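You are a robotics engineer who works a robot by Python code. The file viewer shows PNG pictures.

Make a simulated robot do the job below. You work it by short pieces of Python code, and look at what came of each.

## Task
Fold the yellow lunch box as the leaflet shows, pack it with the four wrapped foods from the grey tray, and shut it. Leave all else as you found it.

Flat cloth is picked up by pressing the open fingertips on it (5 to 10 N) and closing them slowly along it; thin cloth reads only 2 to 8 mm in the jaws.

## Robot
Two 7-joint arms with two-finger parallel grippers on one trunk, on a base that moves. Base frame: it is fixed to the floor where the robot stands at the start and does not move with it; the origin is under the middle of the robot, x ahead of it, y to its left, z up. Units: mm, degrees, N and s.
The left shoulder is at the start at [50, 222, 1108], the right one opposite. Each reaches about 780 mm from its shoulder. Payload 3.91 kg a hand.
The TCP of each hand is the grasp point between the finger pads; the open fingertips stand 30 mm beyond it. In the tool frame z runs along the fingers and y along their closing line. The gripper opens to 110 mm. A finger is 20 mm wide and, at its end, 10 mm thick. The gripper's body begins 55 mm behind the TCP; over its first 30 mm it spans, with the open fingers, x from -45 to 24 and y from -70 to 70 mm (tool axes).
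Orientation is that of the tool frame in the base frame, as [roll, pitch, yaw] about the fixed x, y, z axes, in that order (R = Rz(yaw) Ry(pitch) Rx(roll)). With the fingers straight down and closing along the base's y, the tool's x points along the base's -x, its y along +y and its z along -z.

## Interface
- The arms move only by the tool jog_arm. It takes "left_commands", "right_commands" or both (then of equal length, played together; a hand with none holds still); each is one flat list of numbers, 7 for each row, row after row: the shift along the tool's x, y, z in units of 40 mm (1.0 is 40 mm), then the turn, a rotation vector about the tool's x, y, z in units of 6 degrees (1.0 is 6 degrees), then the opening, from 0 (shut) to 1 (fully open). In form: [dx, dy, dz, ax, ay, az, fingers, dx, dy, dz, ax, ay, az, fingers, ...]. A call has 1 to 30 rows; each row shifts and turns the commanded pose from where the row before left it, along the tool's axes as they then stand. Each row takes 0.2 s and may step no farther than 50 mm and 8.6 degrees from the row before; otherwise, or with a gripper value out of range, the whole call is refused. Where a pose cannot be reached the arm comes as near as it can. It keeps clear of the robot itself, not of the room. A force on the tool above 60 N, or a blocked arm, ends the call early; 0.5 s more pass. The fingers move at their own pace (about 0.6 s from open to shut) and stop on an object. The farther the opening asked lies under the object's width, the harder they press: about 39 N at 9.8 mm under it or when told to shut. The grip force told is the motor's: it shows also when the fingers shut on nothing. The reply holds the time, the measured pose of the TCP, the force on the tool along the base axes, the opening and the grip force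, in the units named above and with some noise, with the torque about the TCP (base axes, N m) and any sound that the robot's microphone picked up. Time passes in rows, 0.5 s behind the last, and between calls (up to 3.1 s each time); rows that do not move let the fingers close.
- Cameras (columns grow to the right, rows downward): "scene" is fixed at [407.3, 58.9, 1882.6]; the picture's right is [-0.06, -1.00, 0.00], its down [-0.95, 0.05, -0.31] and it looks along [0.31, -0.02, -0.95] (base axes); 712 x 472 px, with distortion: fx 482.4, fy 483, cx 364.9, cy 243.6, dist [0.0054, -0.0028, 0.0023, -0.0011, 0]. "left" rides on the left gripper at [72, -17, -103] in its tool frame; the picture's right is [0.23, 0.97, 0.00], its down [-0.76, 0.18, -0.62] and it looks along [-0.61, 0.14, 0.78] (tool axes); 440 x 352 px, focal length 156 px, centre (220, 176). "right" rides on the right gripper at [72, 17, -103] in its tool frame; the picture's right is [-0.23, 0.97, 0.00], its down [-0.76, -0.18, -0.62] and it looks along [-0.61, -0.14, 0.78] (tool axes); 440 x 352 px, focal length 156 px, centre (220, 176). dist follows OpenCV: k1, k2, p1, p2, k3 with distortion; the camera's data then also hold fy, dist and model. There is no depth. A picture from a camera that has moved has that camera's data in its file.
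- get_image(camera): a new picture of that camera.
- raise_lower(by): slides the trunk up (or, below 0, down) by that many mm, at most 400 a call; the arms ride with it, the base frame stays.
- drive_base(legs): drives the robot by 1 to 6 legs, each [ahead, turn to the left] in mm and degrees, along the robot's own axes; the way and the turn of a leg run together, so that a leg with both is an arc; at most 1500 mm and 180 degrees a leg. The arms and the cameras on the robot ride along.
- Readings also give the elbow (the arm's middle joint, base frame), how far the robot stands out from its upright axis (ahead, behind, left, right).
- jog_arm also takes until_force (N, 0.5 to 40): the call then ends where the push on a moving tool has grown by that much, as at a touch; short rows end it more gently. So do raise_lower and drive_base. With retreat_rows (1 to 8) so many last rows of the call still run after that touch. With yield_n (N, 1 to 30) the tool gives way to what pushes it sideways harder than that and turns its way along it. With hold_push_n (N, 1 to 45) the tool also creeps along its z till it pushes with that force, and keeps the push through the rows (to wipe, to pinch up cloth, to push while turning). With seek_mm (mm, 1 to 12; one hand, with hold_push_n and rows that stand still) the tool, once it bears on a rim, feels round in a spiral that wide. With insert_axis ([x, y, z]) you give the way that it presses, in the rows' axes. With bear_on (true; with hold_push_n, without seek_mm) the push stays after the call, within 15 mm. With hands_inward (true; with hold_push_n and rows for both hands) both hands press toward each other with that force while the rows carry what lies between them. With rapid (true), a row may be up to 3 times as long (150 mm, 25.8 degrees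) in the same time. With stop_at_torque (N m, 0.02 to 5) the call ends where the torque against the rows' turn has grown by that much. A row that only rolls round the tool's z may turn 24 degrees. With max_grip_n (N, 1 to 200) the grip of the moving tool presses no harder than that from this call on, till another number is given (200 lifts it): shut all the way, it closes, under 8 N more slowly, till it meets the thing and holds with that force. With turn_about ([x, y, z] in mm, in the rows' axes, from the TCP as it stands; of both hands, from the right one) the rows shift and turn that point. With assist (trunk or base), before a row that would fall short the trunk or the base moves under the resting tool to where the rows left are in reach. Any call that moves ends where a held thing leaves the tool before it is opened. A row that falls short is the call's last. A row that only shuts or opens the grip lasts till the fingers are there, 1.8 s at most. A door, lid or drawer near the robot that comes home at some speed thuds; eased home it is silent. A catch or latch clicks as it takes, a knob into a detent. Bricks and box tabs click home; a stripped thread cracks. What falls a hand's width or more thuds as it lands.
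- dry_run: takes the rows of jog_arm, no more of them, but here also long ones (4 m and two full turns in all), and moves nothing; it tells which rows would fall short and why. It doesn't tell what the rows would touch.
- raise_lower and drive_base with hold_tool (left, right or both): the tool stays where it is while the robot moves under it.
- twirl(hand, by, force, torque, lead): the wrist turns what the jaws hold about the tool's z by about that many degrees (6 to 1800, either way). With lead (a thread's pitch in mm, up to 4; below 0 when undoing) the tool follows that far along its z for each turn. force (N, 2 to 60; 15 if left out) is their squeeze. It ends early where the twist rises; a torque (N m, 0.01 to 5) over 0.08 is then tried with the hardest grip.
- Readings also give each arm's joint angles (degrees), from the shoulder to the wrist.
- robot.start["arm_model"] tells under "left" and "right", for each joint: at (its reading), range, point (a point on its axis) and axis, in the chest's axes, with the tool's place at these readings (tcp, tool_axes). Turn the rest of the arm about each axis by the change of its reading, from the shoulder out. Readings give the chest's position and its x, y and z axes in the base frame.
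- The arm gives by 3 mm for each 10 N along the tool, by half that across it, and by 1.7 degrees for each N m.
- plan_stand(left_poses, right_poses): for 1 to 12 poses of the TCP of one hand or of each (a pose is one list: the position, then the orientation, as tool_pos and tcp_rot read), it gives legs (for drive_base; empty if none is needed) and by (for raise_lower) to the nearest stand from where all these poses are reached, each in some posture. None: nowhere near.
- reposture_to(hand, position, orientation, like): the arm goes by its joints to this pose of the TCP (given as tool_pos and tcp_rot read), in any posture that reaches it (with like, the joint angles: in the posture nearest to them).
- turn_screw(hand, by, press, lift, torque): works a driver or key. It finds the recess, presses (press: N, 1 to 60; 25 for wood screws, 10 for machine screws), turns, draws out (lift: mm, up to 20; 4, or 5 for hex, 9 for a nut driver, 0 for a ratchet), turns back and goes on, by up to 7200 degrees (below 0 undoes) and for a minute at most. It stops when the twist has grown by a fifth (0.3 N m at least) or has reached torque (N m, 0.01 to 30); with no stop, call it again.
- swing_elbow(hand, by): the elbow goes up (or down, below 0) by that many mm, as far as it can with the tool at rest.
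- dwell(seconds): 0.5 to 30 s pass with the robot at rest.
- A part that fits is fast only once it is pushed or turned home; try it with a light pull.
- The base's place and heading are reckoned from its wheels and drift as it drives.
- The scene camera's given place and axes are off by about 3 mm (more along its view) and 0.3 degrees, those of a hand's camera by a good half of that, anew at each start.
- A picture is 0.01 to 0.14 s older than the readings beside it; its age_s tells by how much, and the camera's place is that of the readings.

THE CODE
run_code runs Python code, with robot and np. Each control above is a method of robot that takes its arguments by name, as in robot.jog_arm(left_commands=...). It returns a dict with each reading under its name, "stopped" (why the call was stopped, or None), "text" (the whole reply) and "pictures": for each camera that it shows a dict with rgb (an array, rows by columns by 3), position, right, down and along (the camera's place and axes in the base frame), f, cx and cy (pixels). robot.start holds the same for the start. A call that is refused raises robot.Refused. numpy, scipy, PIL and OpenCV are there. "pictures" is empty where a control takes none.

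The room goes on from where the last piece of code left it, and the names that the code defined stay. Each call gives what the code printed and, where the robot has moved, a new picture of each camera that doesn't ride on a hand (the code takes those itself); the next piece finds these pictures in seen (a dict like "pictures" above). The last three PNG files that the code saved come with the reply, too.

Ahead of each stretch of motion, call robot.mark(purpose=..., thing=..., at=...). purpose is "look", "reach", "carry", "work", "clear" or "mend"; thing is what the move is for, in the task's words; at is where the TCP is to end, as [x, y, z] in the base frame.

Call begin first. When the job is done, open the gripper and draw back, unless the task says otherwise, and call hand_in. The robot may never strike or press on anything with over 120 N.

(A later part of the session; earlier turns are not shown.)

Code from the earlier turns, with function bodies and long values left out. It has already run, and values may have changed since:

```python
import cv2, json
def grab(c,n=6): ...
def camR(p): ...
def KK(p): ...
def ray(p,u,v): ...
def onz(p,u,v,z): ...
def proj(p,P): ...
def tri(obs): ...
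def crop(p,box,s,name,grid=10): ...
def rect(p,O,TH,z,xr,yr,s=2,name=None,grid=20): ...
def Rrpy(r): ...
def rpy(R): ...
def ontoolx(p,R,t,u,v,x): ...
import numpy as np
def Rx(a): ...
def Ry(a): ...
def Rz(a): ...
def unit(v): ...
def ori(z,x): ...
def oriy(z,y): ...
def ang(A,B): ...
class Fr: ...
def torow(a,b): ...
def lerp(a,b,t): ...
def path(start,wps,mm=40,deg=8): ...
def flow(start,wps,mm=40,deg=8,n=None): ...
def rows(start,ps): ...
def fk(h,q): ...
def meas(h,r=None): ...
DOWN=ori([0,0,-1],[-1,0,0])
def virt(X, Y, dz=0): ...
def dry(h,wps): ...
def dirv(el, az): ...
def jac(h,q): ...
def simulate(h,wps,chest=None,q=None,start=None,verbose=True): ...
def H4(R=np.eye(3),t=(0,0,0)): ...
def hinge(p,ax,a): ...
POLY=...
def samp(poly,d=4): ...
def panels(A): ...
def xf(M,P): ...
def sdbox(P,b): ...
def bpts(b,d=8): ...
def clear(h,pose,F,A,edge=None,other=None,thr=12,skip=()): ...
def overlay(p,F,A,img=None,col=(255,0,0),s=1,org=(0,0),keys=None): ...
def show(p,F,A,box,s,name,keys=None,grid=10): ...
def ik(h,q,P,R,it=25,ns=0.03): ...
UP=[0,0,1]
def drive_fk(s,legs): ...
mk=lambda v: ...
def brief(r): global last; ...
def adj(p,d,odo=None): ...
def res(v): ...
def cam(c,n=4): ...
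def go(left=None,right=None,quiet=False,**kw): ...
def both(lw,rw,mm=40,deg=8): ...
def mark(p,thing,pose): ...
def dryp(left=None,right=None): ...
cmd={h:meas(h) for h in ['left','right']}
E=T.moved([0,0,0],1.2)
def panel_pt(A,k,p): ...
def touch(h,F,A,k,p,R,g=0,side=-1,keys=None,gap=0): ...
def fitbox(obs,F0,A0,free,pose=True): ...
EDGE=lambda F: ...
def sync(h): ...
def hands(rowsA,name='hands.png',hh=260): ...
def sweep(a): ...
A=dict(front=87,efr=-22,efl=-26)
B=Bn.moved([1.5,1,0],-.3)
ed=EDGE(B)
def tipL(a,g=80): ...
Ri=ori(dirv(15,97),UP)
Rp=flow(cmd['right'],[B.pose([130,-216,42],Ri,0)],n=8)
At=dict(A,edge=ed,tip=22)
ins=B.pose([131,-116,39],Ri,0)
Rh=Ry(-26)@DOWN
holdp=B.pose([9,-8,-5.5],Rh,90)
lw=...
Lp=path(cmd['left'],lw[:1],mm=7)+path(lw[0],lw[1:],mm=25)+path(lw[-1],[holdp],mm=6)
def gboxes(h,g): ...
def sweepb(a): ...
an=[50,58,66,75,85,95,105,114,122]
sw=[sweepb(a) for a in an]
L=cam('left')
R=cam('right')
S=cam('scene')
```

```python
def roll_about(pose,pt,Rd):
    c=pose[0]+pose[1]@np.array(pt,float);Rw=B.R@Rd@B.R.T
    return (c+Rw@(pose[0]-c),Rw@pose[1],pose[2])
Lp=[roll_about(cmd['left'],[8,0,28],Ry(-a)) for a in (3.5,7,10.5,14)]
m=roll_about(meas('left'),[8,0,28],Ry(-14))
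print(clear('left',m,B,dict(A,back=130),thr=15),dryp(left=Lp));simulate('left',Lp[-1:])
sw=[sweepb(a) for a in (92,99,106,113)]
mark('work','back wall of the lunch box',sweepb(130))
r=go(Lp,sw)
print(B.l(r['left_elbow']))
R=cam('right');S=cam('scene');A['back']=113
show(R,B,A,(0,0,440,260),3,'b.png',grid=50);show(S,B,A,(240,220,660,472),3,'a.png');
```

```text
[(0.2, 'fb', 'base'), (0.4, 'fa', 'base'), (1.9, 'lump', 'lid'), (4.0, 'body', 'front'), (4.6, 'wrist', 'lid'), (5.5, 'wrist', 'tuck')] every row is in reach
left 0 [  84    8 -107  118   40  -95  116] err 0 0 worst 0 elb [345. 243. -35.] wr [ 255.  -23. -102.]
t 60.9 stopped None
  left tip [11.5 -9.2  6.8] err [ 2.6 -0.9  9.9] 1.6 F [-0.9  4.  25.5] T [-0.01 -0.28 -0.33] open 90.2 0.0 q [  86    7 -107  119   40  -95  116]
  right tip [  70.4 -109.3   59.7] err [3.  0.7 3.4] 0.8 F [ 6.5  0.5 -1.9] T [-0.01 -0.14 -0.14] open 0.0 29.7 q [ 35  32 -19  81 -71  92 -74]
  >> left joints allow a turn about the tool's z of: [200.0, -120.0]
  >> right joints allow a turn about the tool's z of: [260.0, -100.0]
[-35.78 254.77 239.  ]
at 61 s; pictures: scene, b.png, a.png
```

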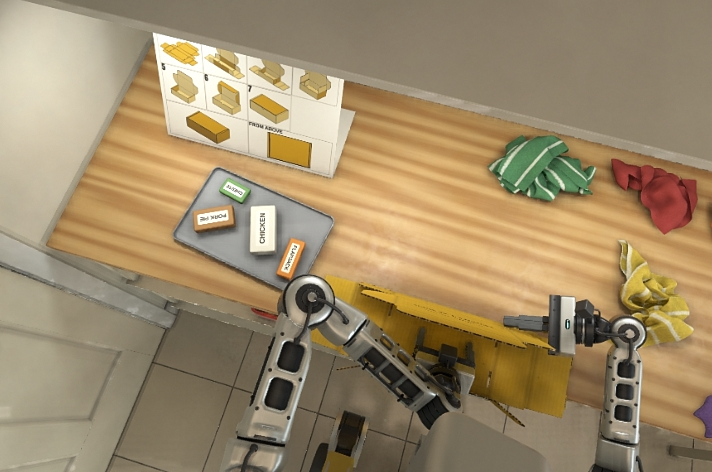

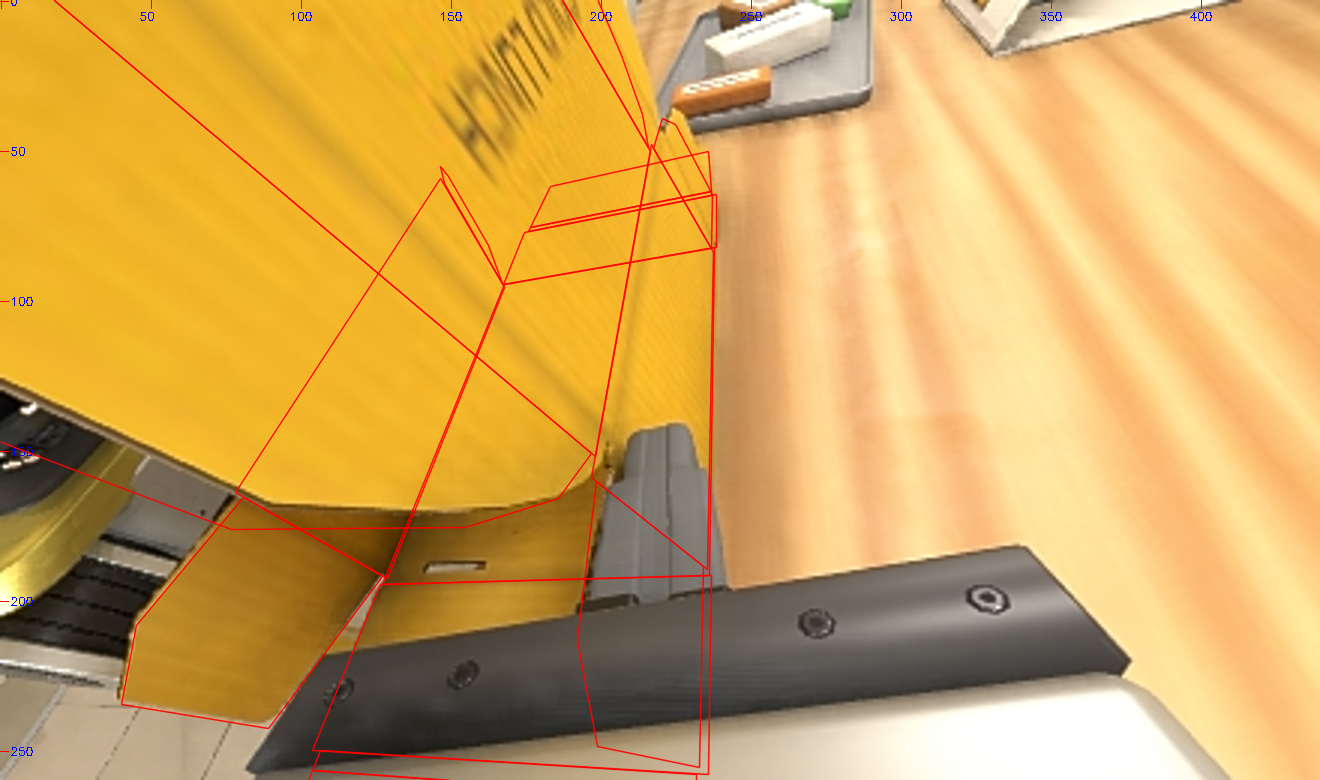

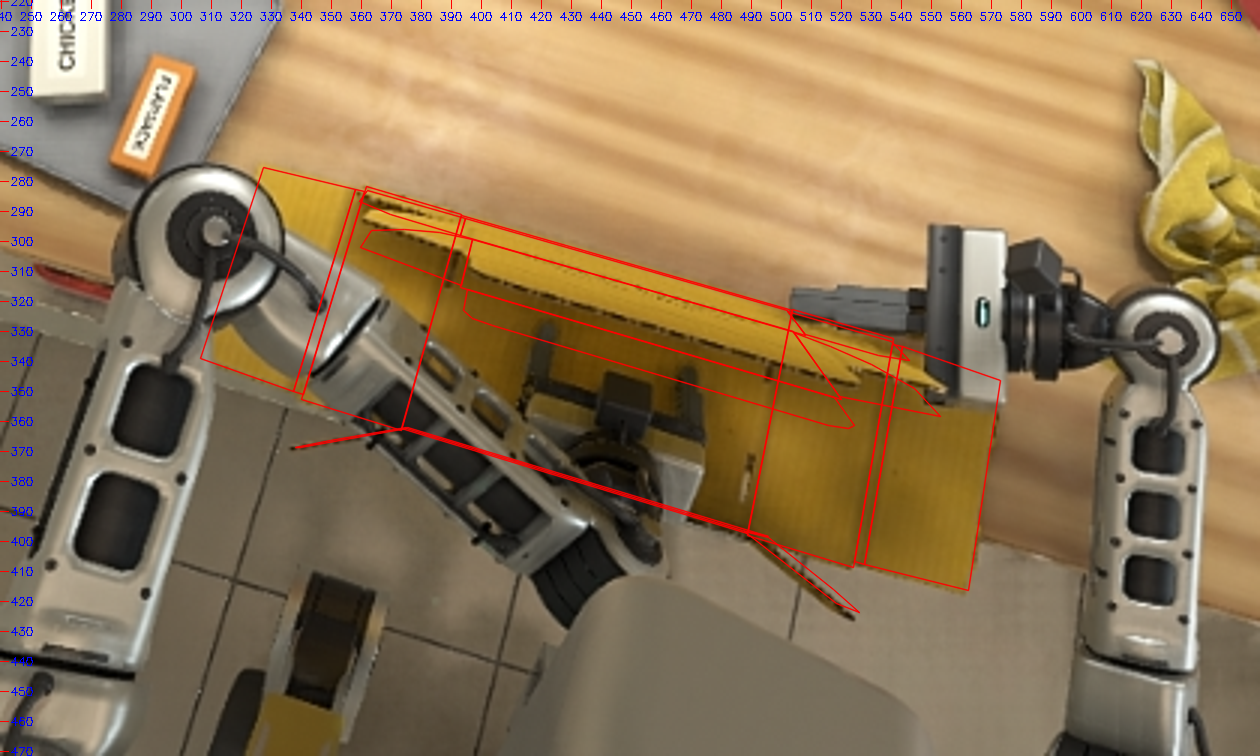

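```python
r=robot.swing_elbow(hand='left',by=-90);brief(r);print(B.l(r['left_elbow']))
def sweepb2(a):
    el=np.interp(a,[60,100,113,135],[10,14,19,30]);az=np.interp(a,[90,113,135],[100,99,97])
    return touch('right',B,dict(back=a),'back',(np.interp(a,[113,122],[135,131]),-110),ori(dirv(el,az),UP))
an=[119,125,130,134]
for a in an: print(clear('right',sweepb2(a),B,dict(A,back=a),ed,cmd['left'],thr=4,skip=('back',)))
r=go(right=[sweepb2(a) for a in an],until_force=6)
for i in range(3):
    r1=robot.dwell(seconds=1.5);print(r1['time'],B.R.T@np.array(r1['right_force']),B.R.T@np.array(r1['left_force']))
R=cam('right');S=cam('scene');A['back']=128
show(R,B,A,(0,0,440,260),3,'b.png',grid=50);show(S,B,A,(240,220,660,472),3,'a.png');
```

```text
t 61.9 stopped None
  left tip [11.4 -9.4  6.8] err [ 2.5 -1.   9.9] 1.6 F [-0.7  4.9 23.8] T [ 0.02 -0.24 -0.37] open 90.2 0.1 q [  66   10  -91  119   26 -106   99]
  right tip [  70.1 -109.4   60. ] err [2.6 0.6 3.7] 0.8 F [ 6.3  0.5 -2. ] T [-0.03 -0.15 -0.17] open 0.0 30.4 q [ 34  32 -19  81 -71  92 -74]
[-63.92 270.71 148.2 ]
[(0.1, 'fb', 'ebr'), (2.0, 'fb2', 'ebr')]
[(0.0, 'fb', 'ebr'), (3.1, 'fb2', 'ebr')]
[(0.8, 'fb', 'ebr')]
[(0.9, 'fb', 'ebr')]
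t 63.0 stopped stopped in row 3 (right hand): the force on the tool changed by as much as was asked; the commanded pose now lies on the row's line, as far along as the tool got
  left tip [11.8 -9.4  6.9] err [ 2.9 -1.  10. ] 1.7 F [-0.8  0.7  2.4] T [0.11 0.02 0.08] open 90.2 0.1 q [  66   10  -91  119   26 -106   99]
  right tip [  67.7 -109.8   60.1] err [0. 0. 0.] 0.0 F [ 1.  -0.6 -0.3] T [-0.04 -0.03 -0.03] open 0.0 29.8 q [ 34  33 -20  83 -72  92 -73]
  >> right joints allow a turn about the tool's z of: [260.0, -100.0]
  >> stopped in row 3 (right hand): the force on the tool changed by as much as was asked; the commanded pose now lies on the row's line, as far along as the tool got
64.7 [ 0.8  -0.45  0.2 ] [-0.6  -0.11  1.1 ]
66.2 [ 0.75  0.27 -0.1 ] [-0.83  0.23  1.4 ]
67.7 [1.56 0.68 0.2 ] [ 0.39 -0.5   1.4 ]
at 68 s; pictures: scene, b.png, a.png
```

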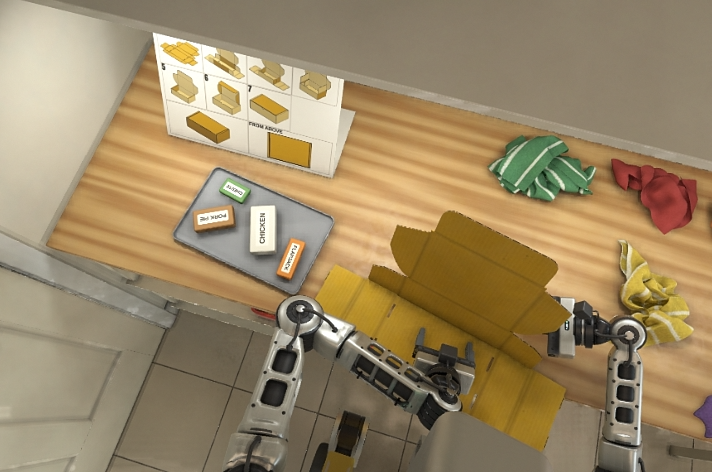

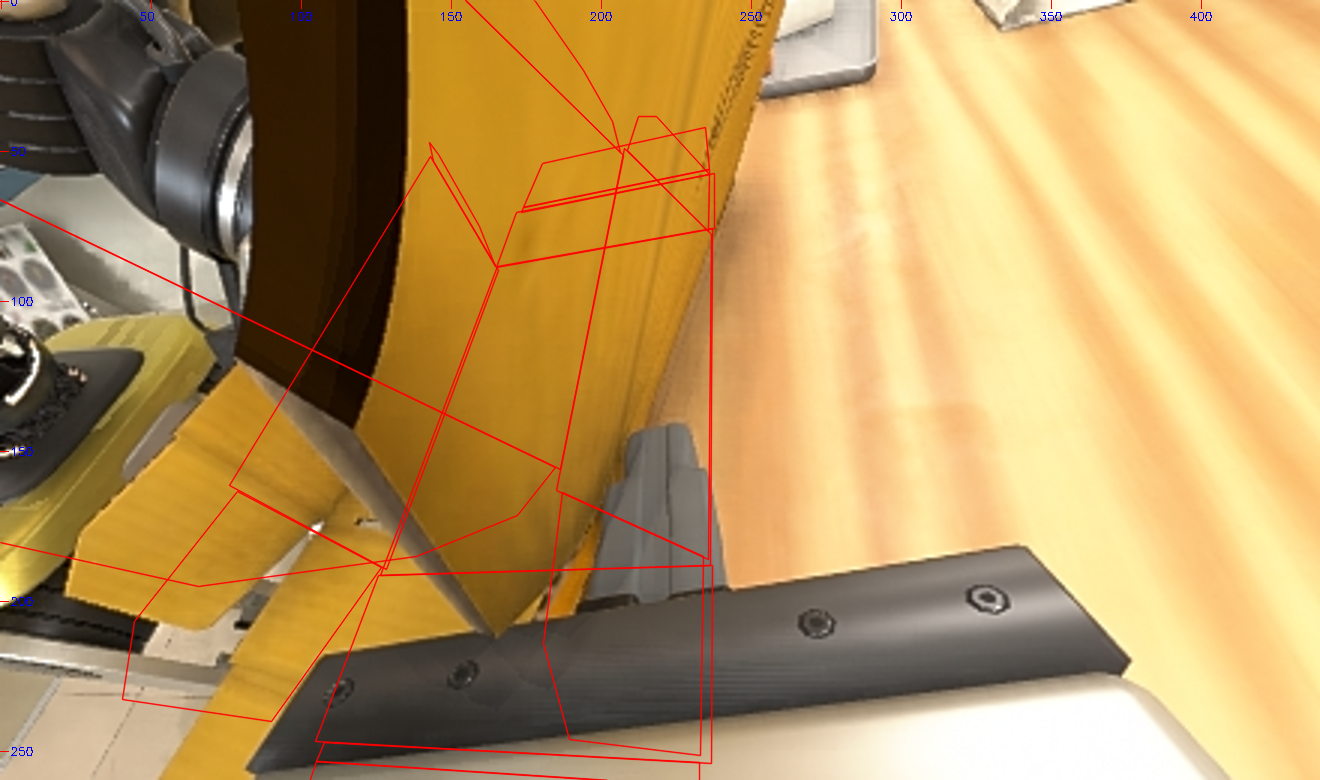

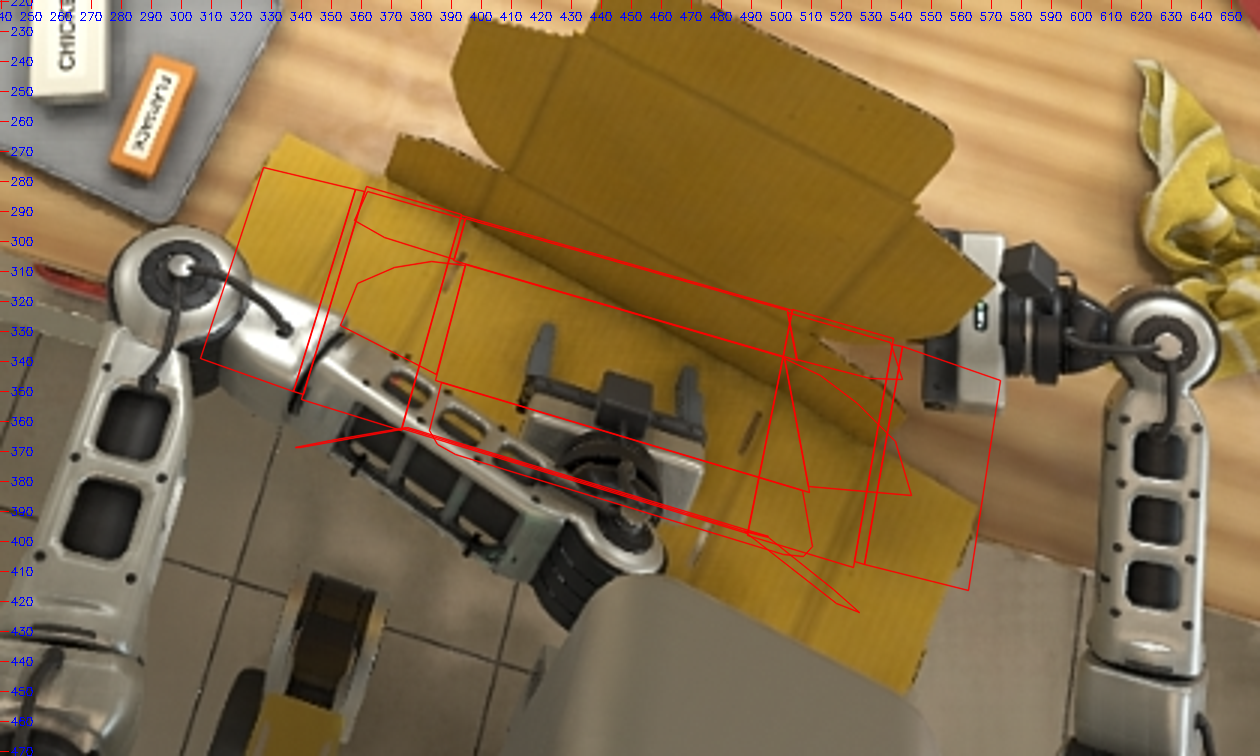

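```python
L=cam('left');crop(S,(300,200,600,460),5,'a.png');crop(L,(0,0,440,260),3,'b.png');
```

```text
at 68 s; pictures: a.png, b.png
```

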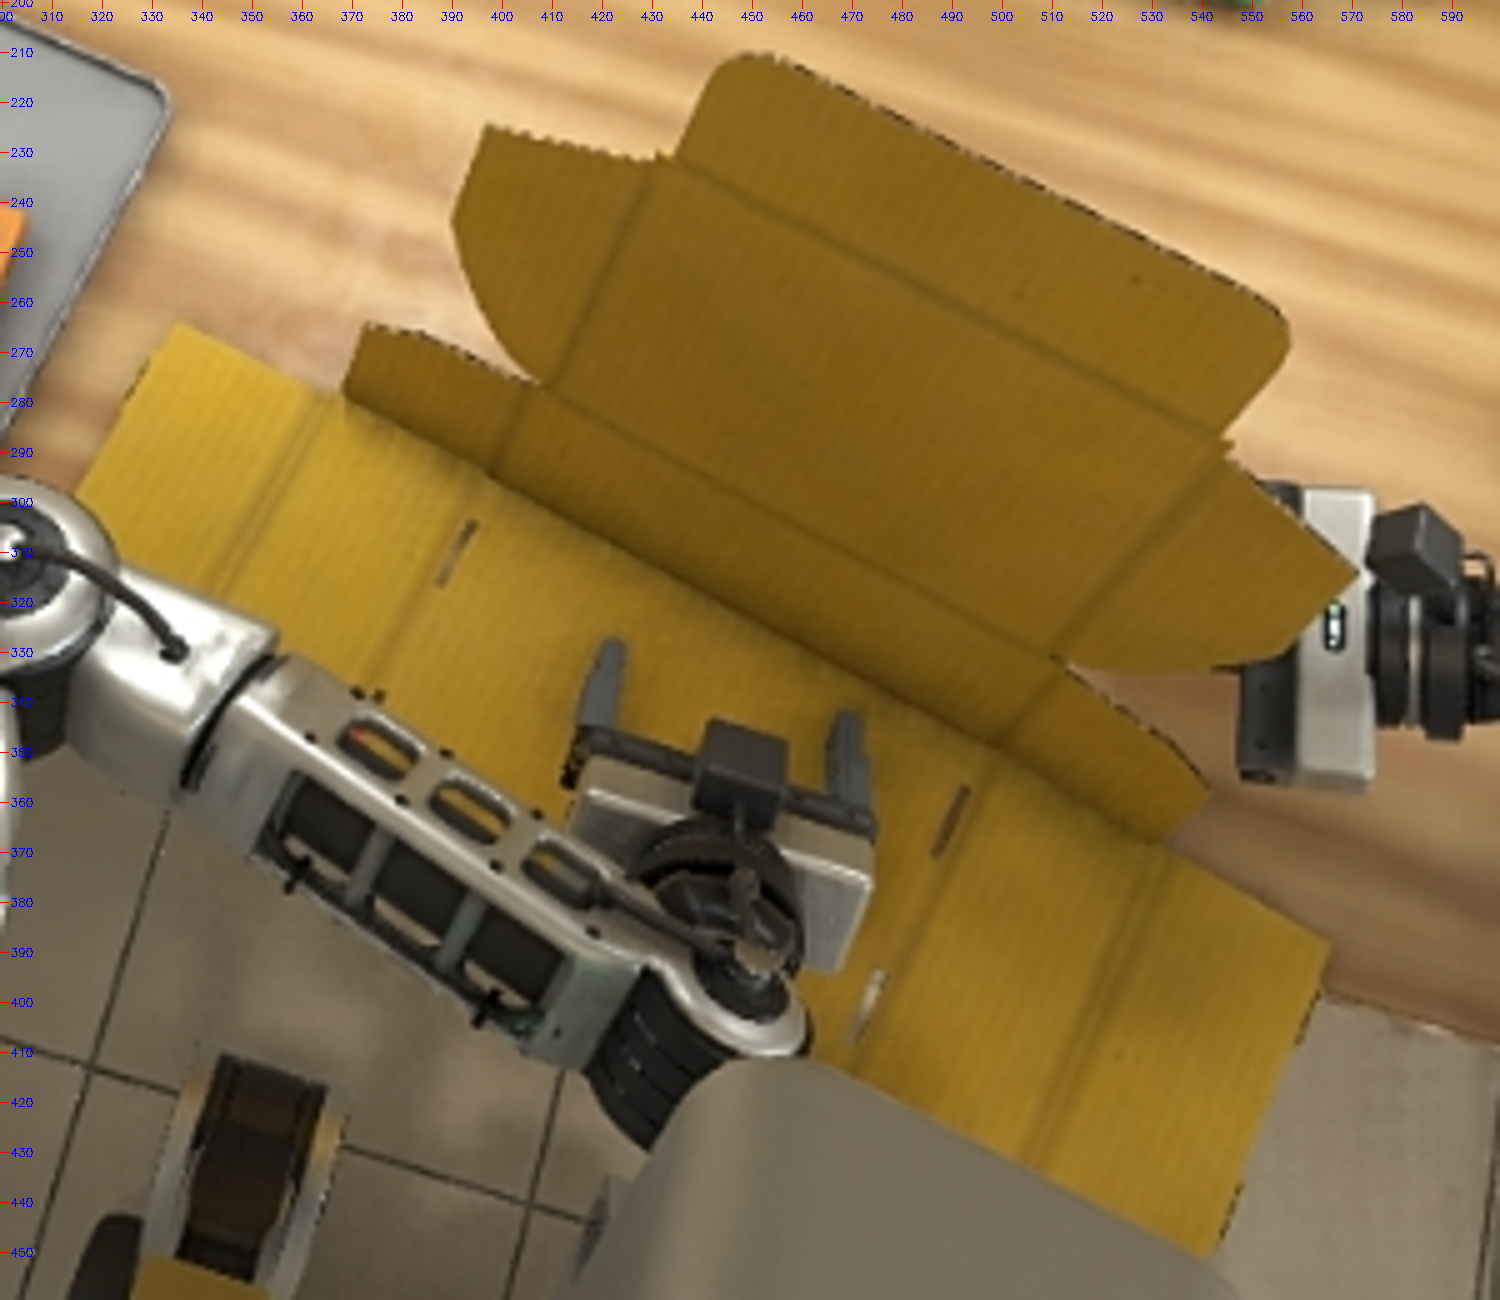

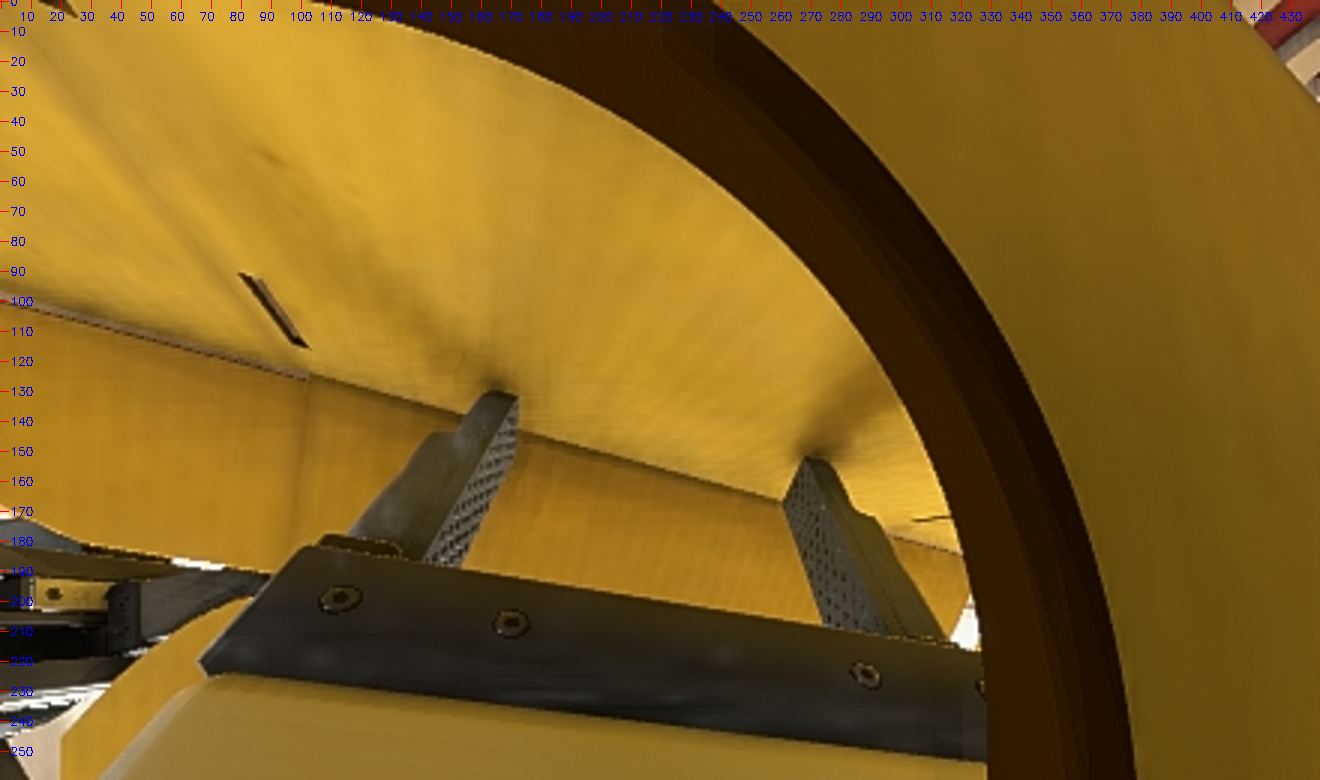

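```python
ob=[(S,'base',(42.3,116.5),(391,310)),(S,'base',(42.3,-116.5),(489.8,364)),(S,'base',(-42.3,-116.5),(473,401)),(S,'base',(72.5,273),(335,264)),(S,'base',(72.5,-273),(565.8,388.3)),(S,'base',(-72.5,-273),(542.5,451)),(S,'base',(79,119.5),(398.5,295)),(S,'base',(79,-119.5),(500,348)),(L,'base',(42.3,-116.5),(91,103)),(L,'base',(80,-120.5),(102,125.5)),
(S,'back',(151,119.5),(405.5,275.5)),(S,'back',(151,-119.5),(513,332.5)),(S,'lid',(306,111),(431,229.7)),(S,'lid',(306,-111),(546.3,288)),(S,'wl',(277,175),(397,224.5)),(S,'wr',(277,-175),(572,314)),(S,'ebl',(133,194),(372.5,264)),(S,'ebr',(133,-194),(541.5,358))]
B3,A3=fitbox(ob,B.moved([-30,0,0],-14),dict(A,back=72,edge=-5),['back','lid','wl','wr','ebl','ebr','tip'])
print(E.l(B3.o),B3.th-E.th)
def com(F,A):
    M=panels(A);c=0;w=0
    for k,p in POLY.items():
        P=np.array(p,np.float32);m=cv2.moments(P);a=abs(m['m00']);c=c+a*xf(M[k],[[m['m10']/m['m00'],m['m01']/m['m00'],0]])[0];w+=a
    return E.l(F.w(c/w))
print('com',com(B3,A3),'edge -104.8');print(clear('left',meas('left'),B3,A3),clear('right',meas('right'),B3,A3))
print(B3.l(meas('left')[0]+30*meas('left')[1][:,2]),B3.l(meas('right')[0]+30*meas('right')[1][:,2]))
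```

```text
fit [-0.6 10.1  2.  66.6  0.5 -1.7  1.7 -1.7  8.6 -0.2] res [ 0.8  0.4  0.8 -0.9  1.  -0.4  0.7  1.5  0.4 -1.2 -2.4  3.7 -0.3  0.1 -1.2  0.   0.4  2.1  0.4 -0.7  0.9  1.2 -0.  -0.6  1.   1.1 -0.8 -0.7  0.5  0.3 -0.8
 -0.2  1.   0.7  0.5  0.2]
[-96.59  11.14   0.  ] -12.269123276930369
com [-50.93   1.21  58.75] edge -104.8
[(-9.6, 'cam', 'front'), (1.0, 'fa', 'base'), (1.3, 'fb', 'base'), (3.4, 'wrist', 'front')] [(-4.5, 'cam', 'wr'), (-1.3, 'fb2', 'wr'), (-0.9, 'fb', 'lid'), (0.7, 'fb', 'wr'), (0.9, 'fb', 'back'), (2.1, 'body', 'wr'), (6.1, 'fa', 'lid'), (8.4, 'fb', 'ebr'), (8.5, 'fb2', 'ebr'), (8.7, 'fa', 'wr'), (9.2, 'fa', 'back'), (9.6, 'fb2', 'lid'), (9.7, 'fa2', 'wr'), (9.9, 'fb2', 'back'), (11.7, 'fa2', 'lid')]
[ 43.14 -10.67   6.93] [118.6  -97.28  60.11]
at 68 s; pictures: none, as the robot has not moved
```

```python
sync('left');sync('right');A=dict(A3,edge=0,tip=0,ebl=0,ebr=5,wl=0,wr=0,lid=0)
Bt=Fr(E.w([-70,0,0]),E.th)
rw=[B.pose([92,-128,48],ori(dirv(22,98),UP),0),B.pose([112,-175,42],ori(dirv(22,98),UP),0),B.pose([128,-228,40],ori(dirv(22,98),UP),0)]
Rp=flow(cmd['right'],rw,mm=25)
for p in Rp: print(clear('right',p,B3,dict(A,back=58),-10,thr=6))
lw=[B.pose([6,-9,22],Ry(-33)@DOWN,90),B.pose([12,-6,24],Ry(-24)@DOWN,90),B.pose([22,-2,11],Ry(-18)@DOWN,90)]
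Lp=path(cmd['left'],lw,mm=20,deg=5)
for p in Lp: print(clear('left',p,B3,A,thr=6))
fin=Bt.pose([71,4,8],Ry(-14)@DOWN,90);print(clear('left',fin,Bt,dict(A,back=60),thr=6))
mark('mend','yellow lunch box',fin)
n=max(len(Lp),len(Rp))
r=go(Lp+[Lp[-1]]*(n-len(Lp))+path(Lp[-1],[fin],mm=10),Rp)
B=Bt;L=cam('left');R=cam('right');S=cam('scene');A['back']=60
hands([(L,R,B,A)]);show(S,B,A,(290,170,620,460),4,'a.png');
```

```text
[(1.9, 'cam', 'wr'), (5.8, 'fb2', 'wr')]
[]
[]
[]
[]
[]
[(-7.3, 'cam', 'front')]
[(5.3, 'cam', 'front')]
[]
[]
[]
[]
[(4.1, 'fa', 'back'), (4.1, 'fb', 'back')]
t 70.4 stopped None
  left tip [70.9  1.6  7.7] err [ 1.6 -1.7 -0.2] 0.4 F [ 0.4 -0.3  1.3] T [ 0.08 -0.02  0.  ] open 90.2 0.4 q [ 72  12 -79  94  60 -96  78]
  right tip [ 127.8 -228.5   38.4] err [-0.2 -0.5 -1.6] 0.2 F [ 0.5 -0.6  0.4] T [-0.    0.01  0.02] open 0.0 30.4 q [ 54  32 -24  40 -75 108 -97]
  >> left joints allow a turn about the tool's z of: [260.0, -110.0]
  >> right joints allow a turn about the tool's z of: [270.0, -70.0]
at 70 s; pictures: scene, hands.png, a.png
```

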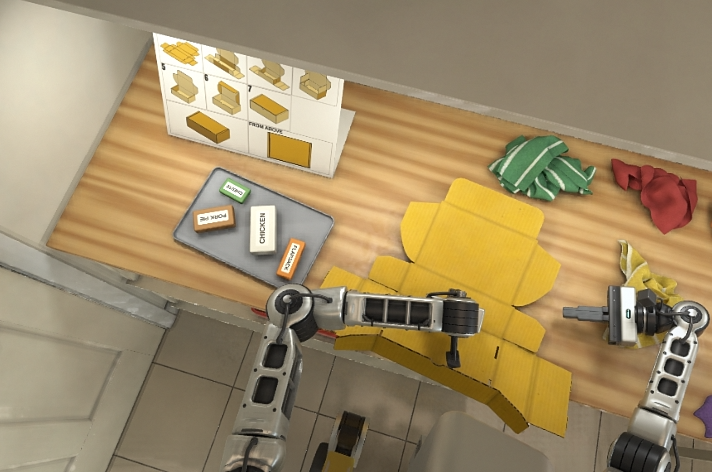

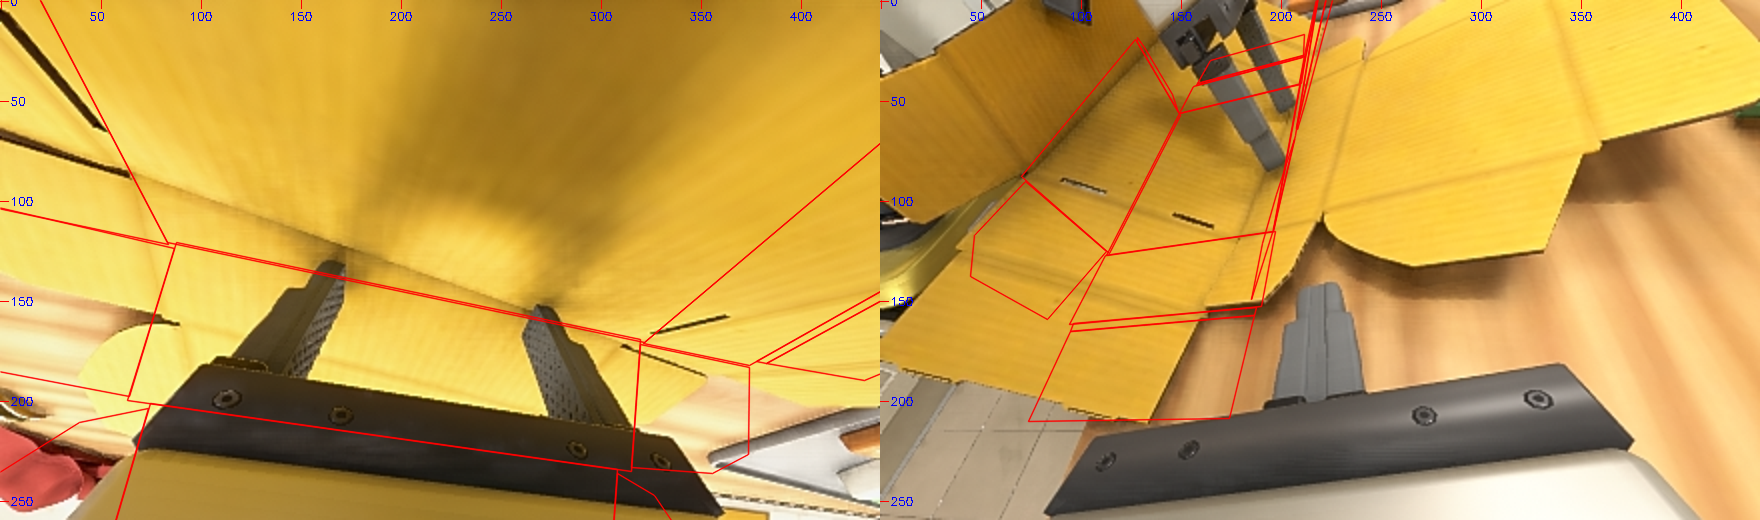

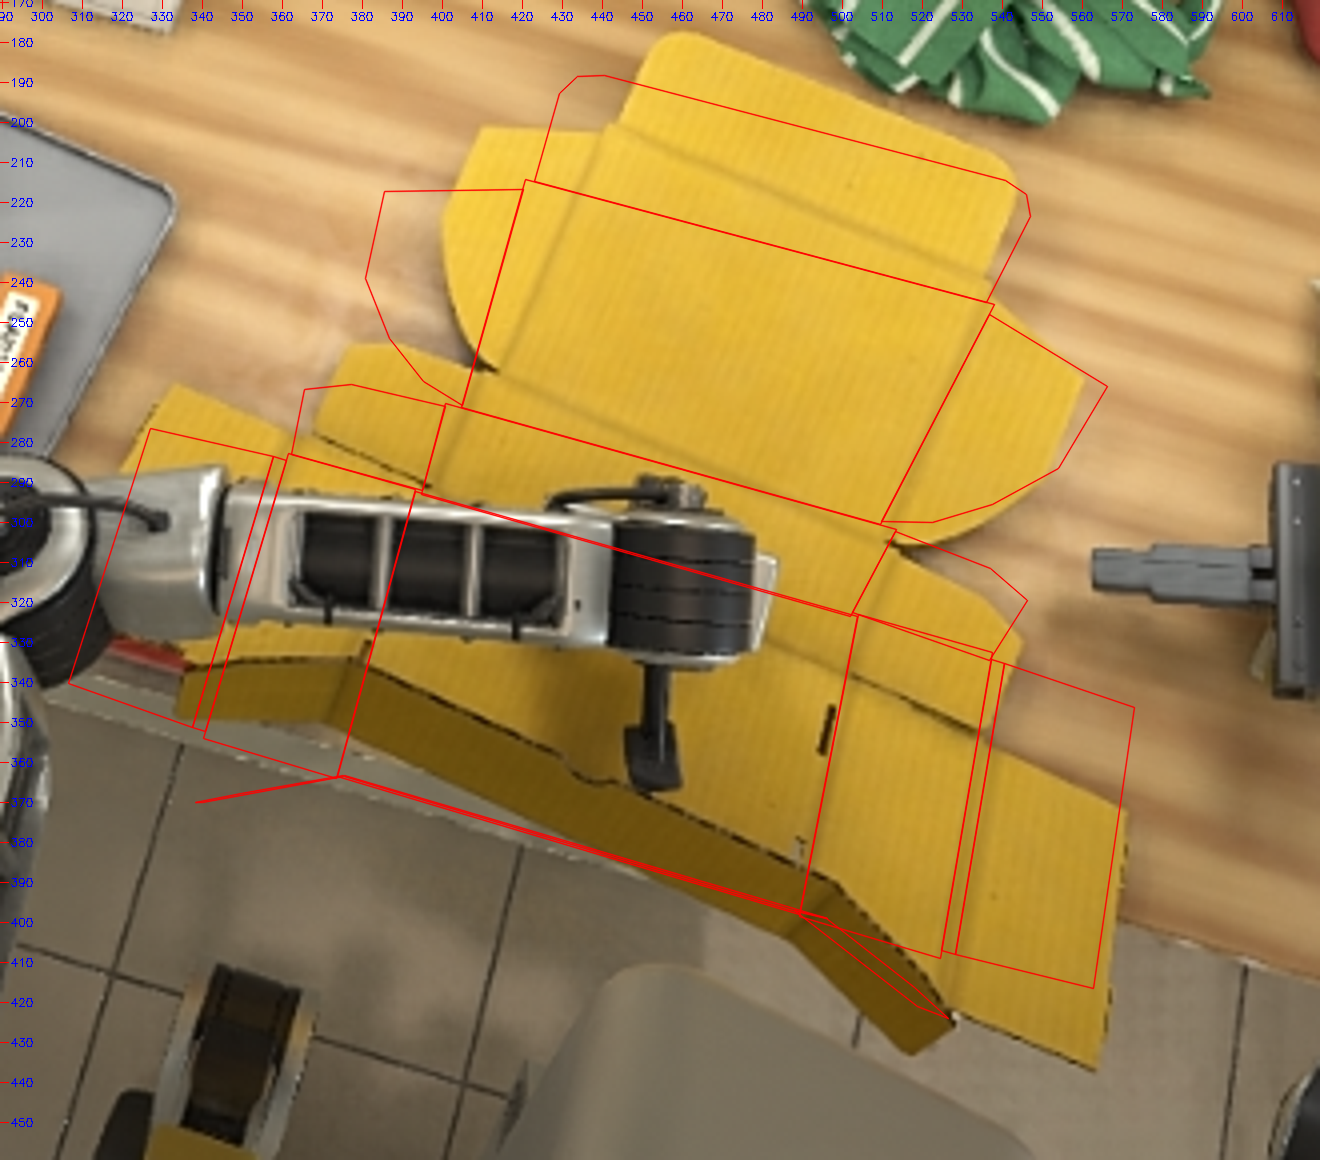

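```python
ob=[(S,'base',(72.5,273),(333.5,265.3)),(S,'base',(72.5,-273),(571.5,372)),(S,'base',(-72.5,-273),(563.8,437)),(S,'base',(80,120.5),(397.3,291)),(S,'base',(80,-120.5),(502,338.3)),(S,'base',(42.3,-116.5),(496.3,351.8)),(R,'base',(42.3,-116.5),(156,110)),(R,'base',(-42.3,-116.5),(102,93)),(R,'base',(-80,-120.5),(73,87)),(L,'base',(80,-120.5),(65,87.5)),(L,'base',(80,120.5),(311,172)),
(S,'lid',(306,111),(441,200.3)),(S,'lid',(306,-111),(539,241)),(S,'lid',(277,175),(410,201)),(S,'lid',(277,-175),(560.5,264)),(R,'lid',(277,-175),(332,125)),(R,'lid',(153,-111),(221.5,106)),(S,'back',(133,194),(375.5,256)),(S,'front',(-152,-119.5),(498,389.5)),(S,'front',(-152,119.5),(378.5,333.5))]
B3,A3=fitbox(ob,B.moved([-10,0,0],-9),dict(A,back=45,edge=79,tip=-25),['back','lid','tip','front'])
print(E.l(B3.o),B3.th-E.th,'com',com(B3,A3),B3.l(E.w(com(B3,A3))))
print(clear('left',meas('left'),B3,A3),B3.l(meas('left')[0]+30*meas('left')[1][:,2]))
show(S,B3,A3,(290,170,620,460),4,'a.png');
```

```text
fit [ -3.7   6.    0.5  33.4   2.2 -24.3  84.3] res [ 0.6  0.2 -0.8 -0.9 -0.7 -1.8  0.8 -0.  -0.1 -1.1  0.3 -1.2  0.5 -0.1 -0.4  0.1  1.3 -0.1 -1.1 -1.4  0.2 -0.1  1.2  0.1 -2.2 -1.6  0.8  0.1 -0.4 -0.7 -1.3
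 -0.5 -0.1 -0.   1.7 -0.1  1.  -0.1 -1.  -0.1]
[-82.76   6.54   0.  ] -8.453541224353202 com [ 5.55 -6.6  37.5 ] [89.28 -0.02 37.5 ]
[(-6.0, 'cam', 'front'), (0.7, 'fa', 'base'), (5.5, 'fb', 'back'), (6.8, 'fb', 'base'), (8.3, 'fa', 'back')] [84.9   8.25  7.74]
at 70 s; pictures: a.png
```

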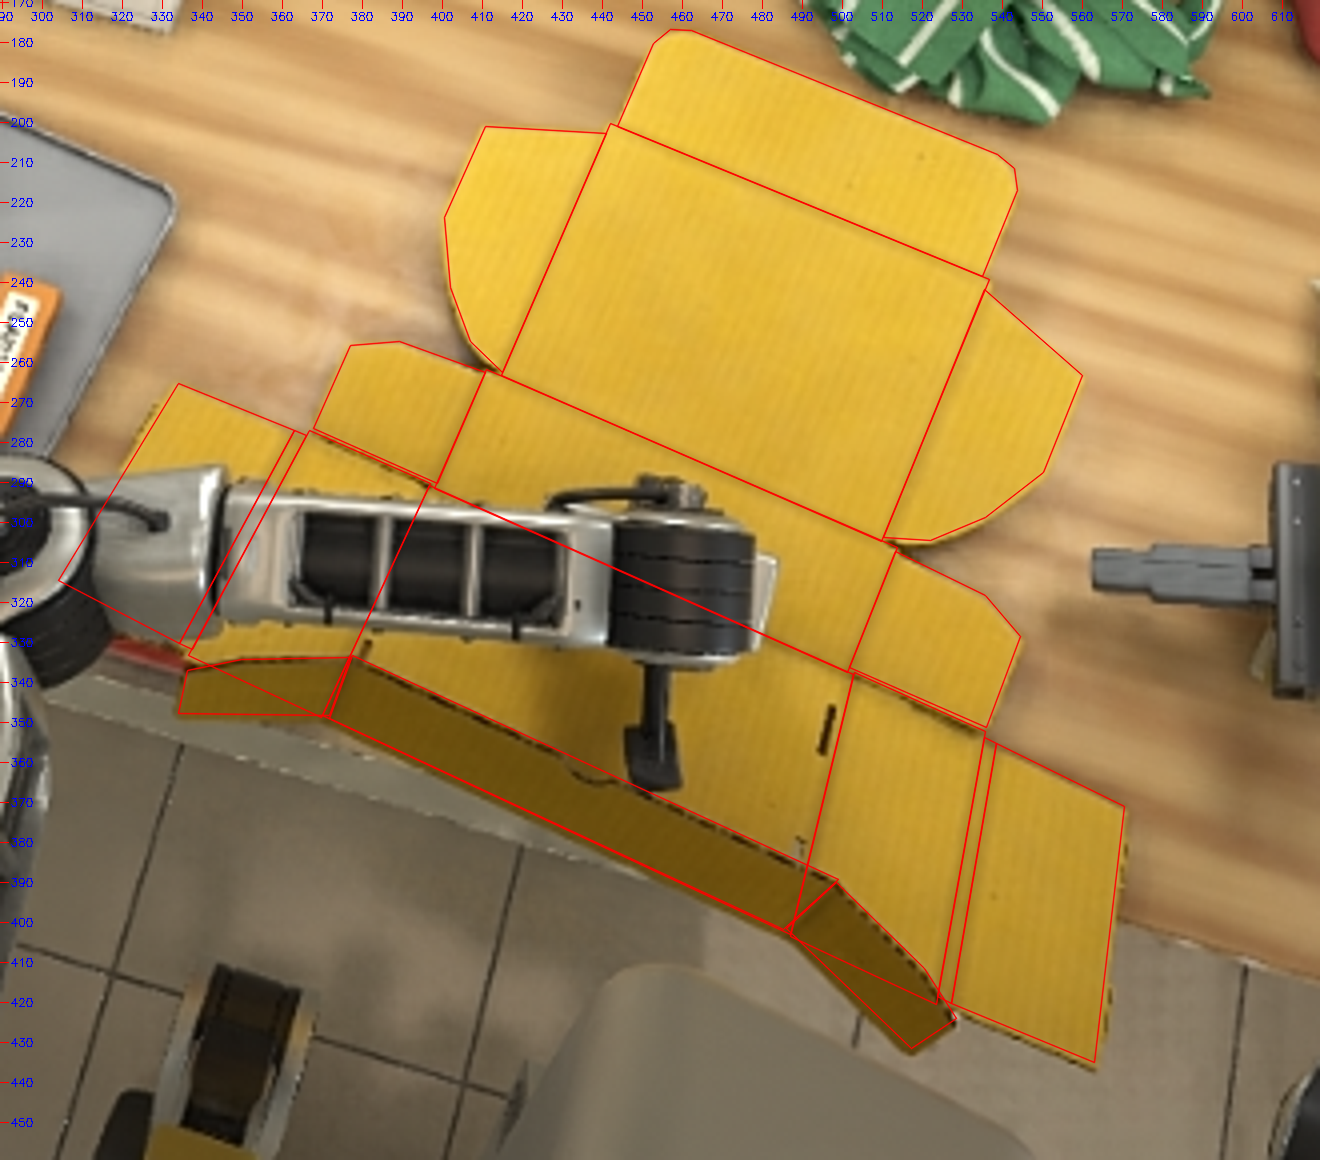

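```python
sync('left');A=dict(A3,tip=0,edge=0,lid=0,front=85,back=36)
lw=[B3.pose([72,7,14],Ry(-6)@DOWN,90),B3.pose([60,6,12],DOWN,90),B3.pose([60,6,-1],DOWN,90),B3.pose([69,6,-1],DOWN,90),Bt.pose([71,3,-1],DOWN,90)]
Lp=path(cmd['left'],lw[:2],mm=14,deg=6)+path(lw[1],lw[2:],mm=5,deg=2)
print(len(Lp),dryp(left=Lp))
mark('mend','yellow lunch box',lw[-1])
r=go(Lp)
B=Bt;L=cam('left');R=cam('right');S=cam('scene')
hands([(L,R,B,A)]);show(S,B,A,(290,150,620,440),4,'a.png');
```

```text
13 every row is in reach
t 73.5 stopped None
  left tip [68.7  3.8  2.3] err [-2.4  0.9  3.3] 0.4 F [-1.4 -1.2  3.3] T [ 0.06  0.05 -0.03] open 90.1 0.0 q [ 73   9 -76  82  71 -98  70]
  right tip [ 128.1 -228.2   38.5] err [-0.2 -0.5 -1.5] 0.2 F [ 0.9  0.2 -1.1] T [0.03 0.   0.01] open 0.0 30.6 q [ 54  32 -24  40 -75 108 -97]
  >> left joints allow a turn about the tool's z of: [240.0, -110.0]
at 73 s; pictures: scene, hands.png, a.png
```

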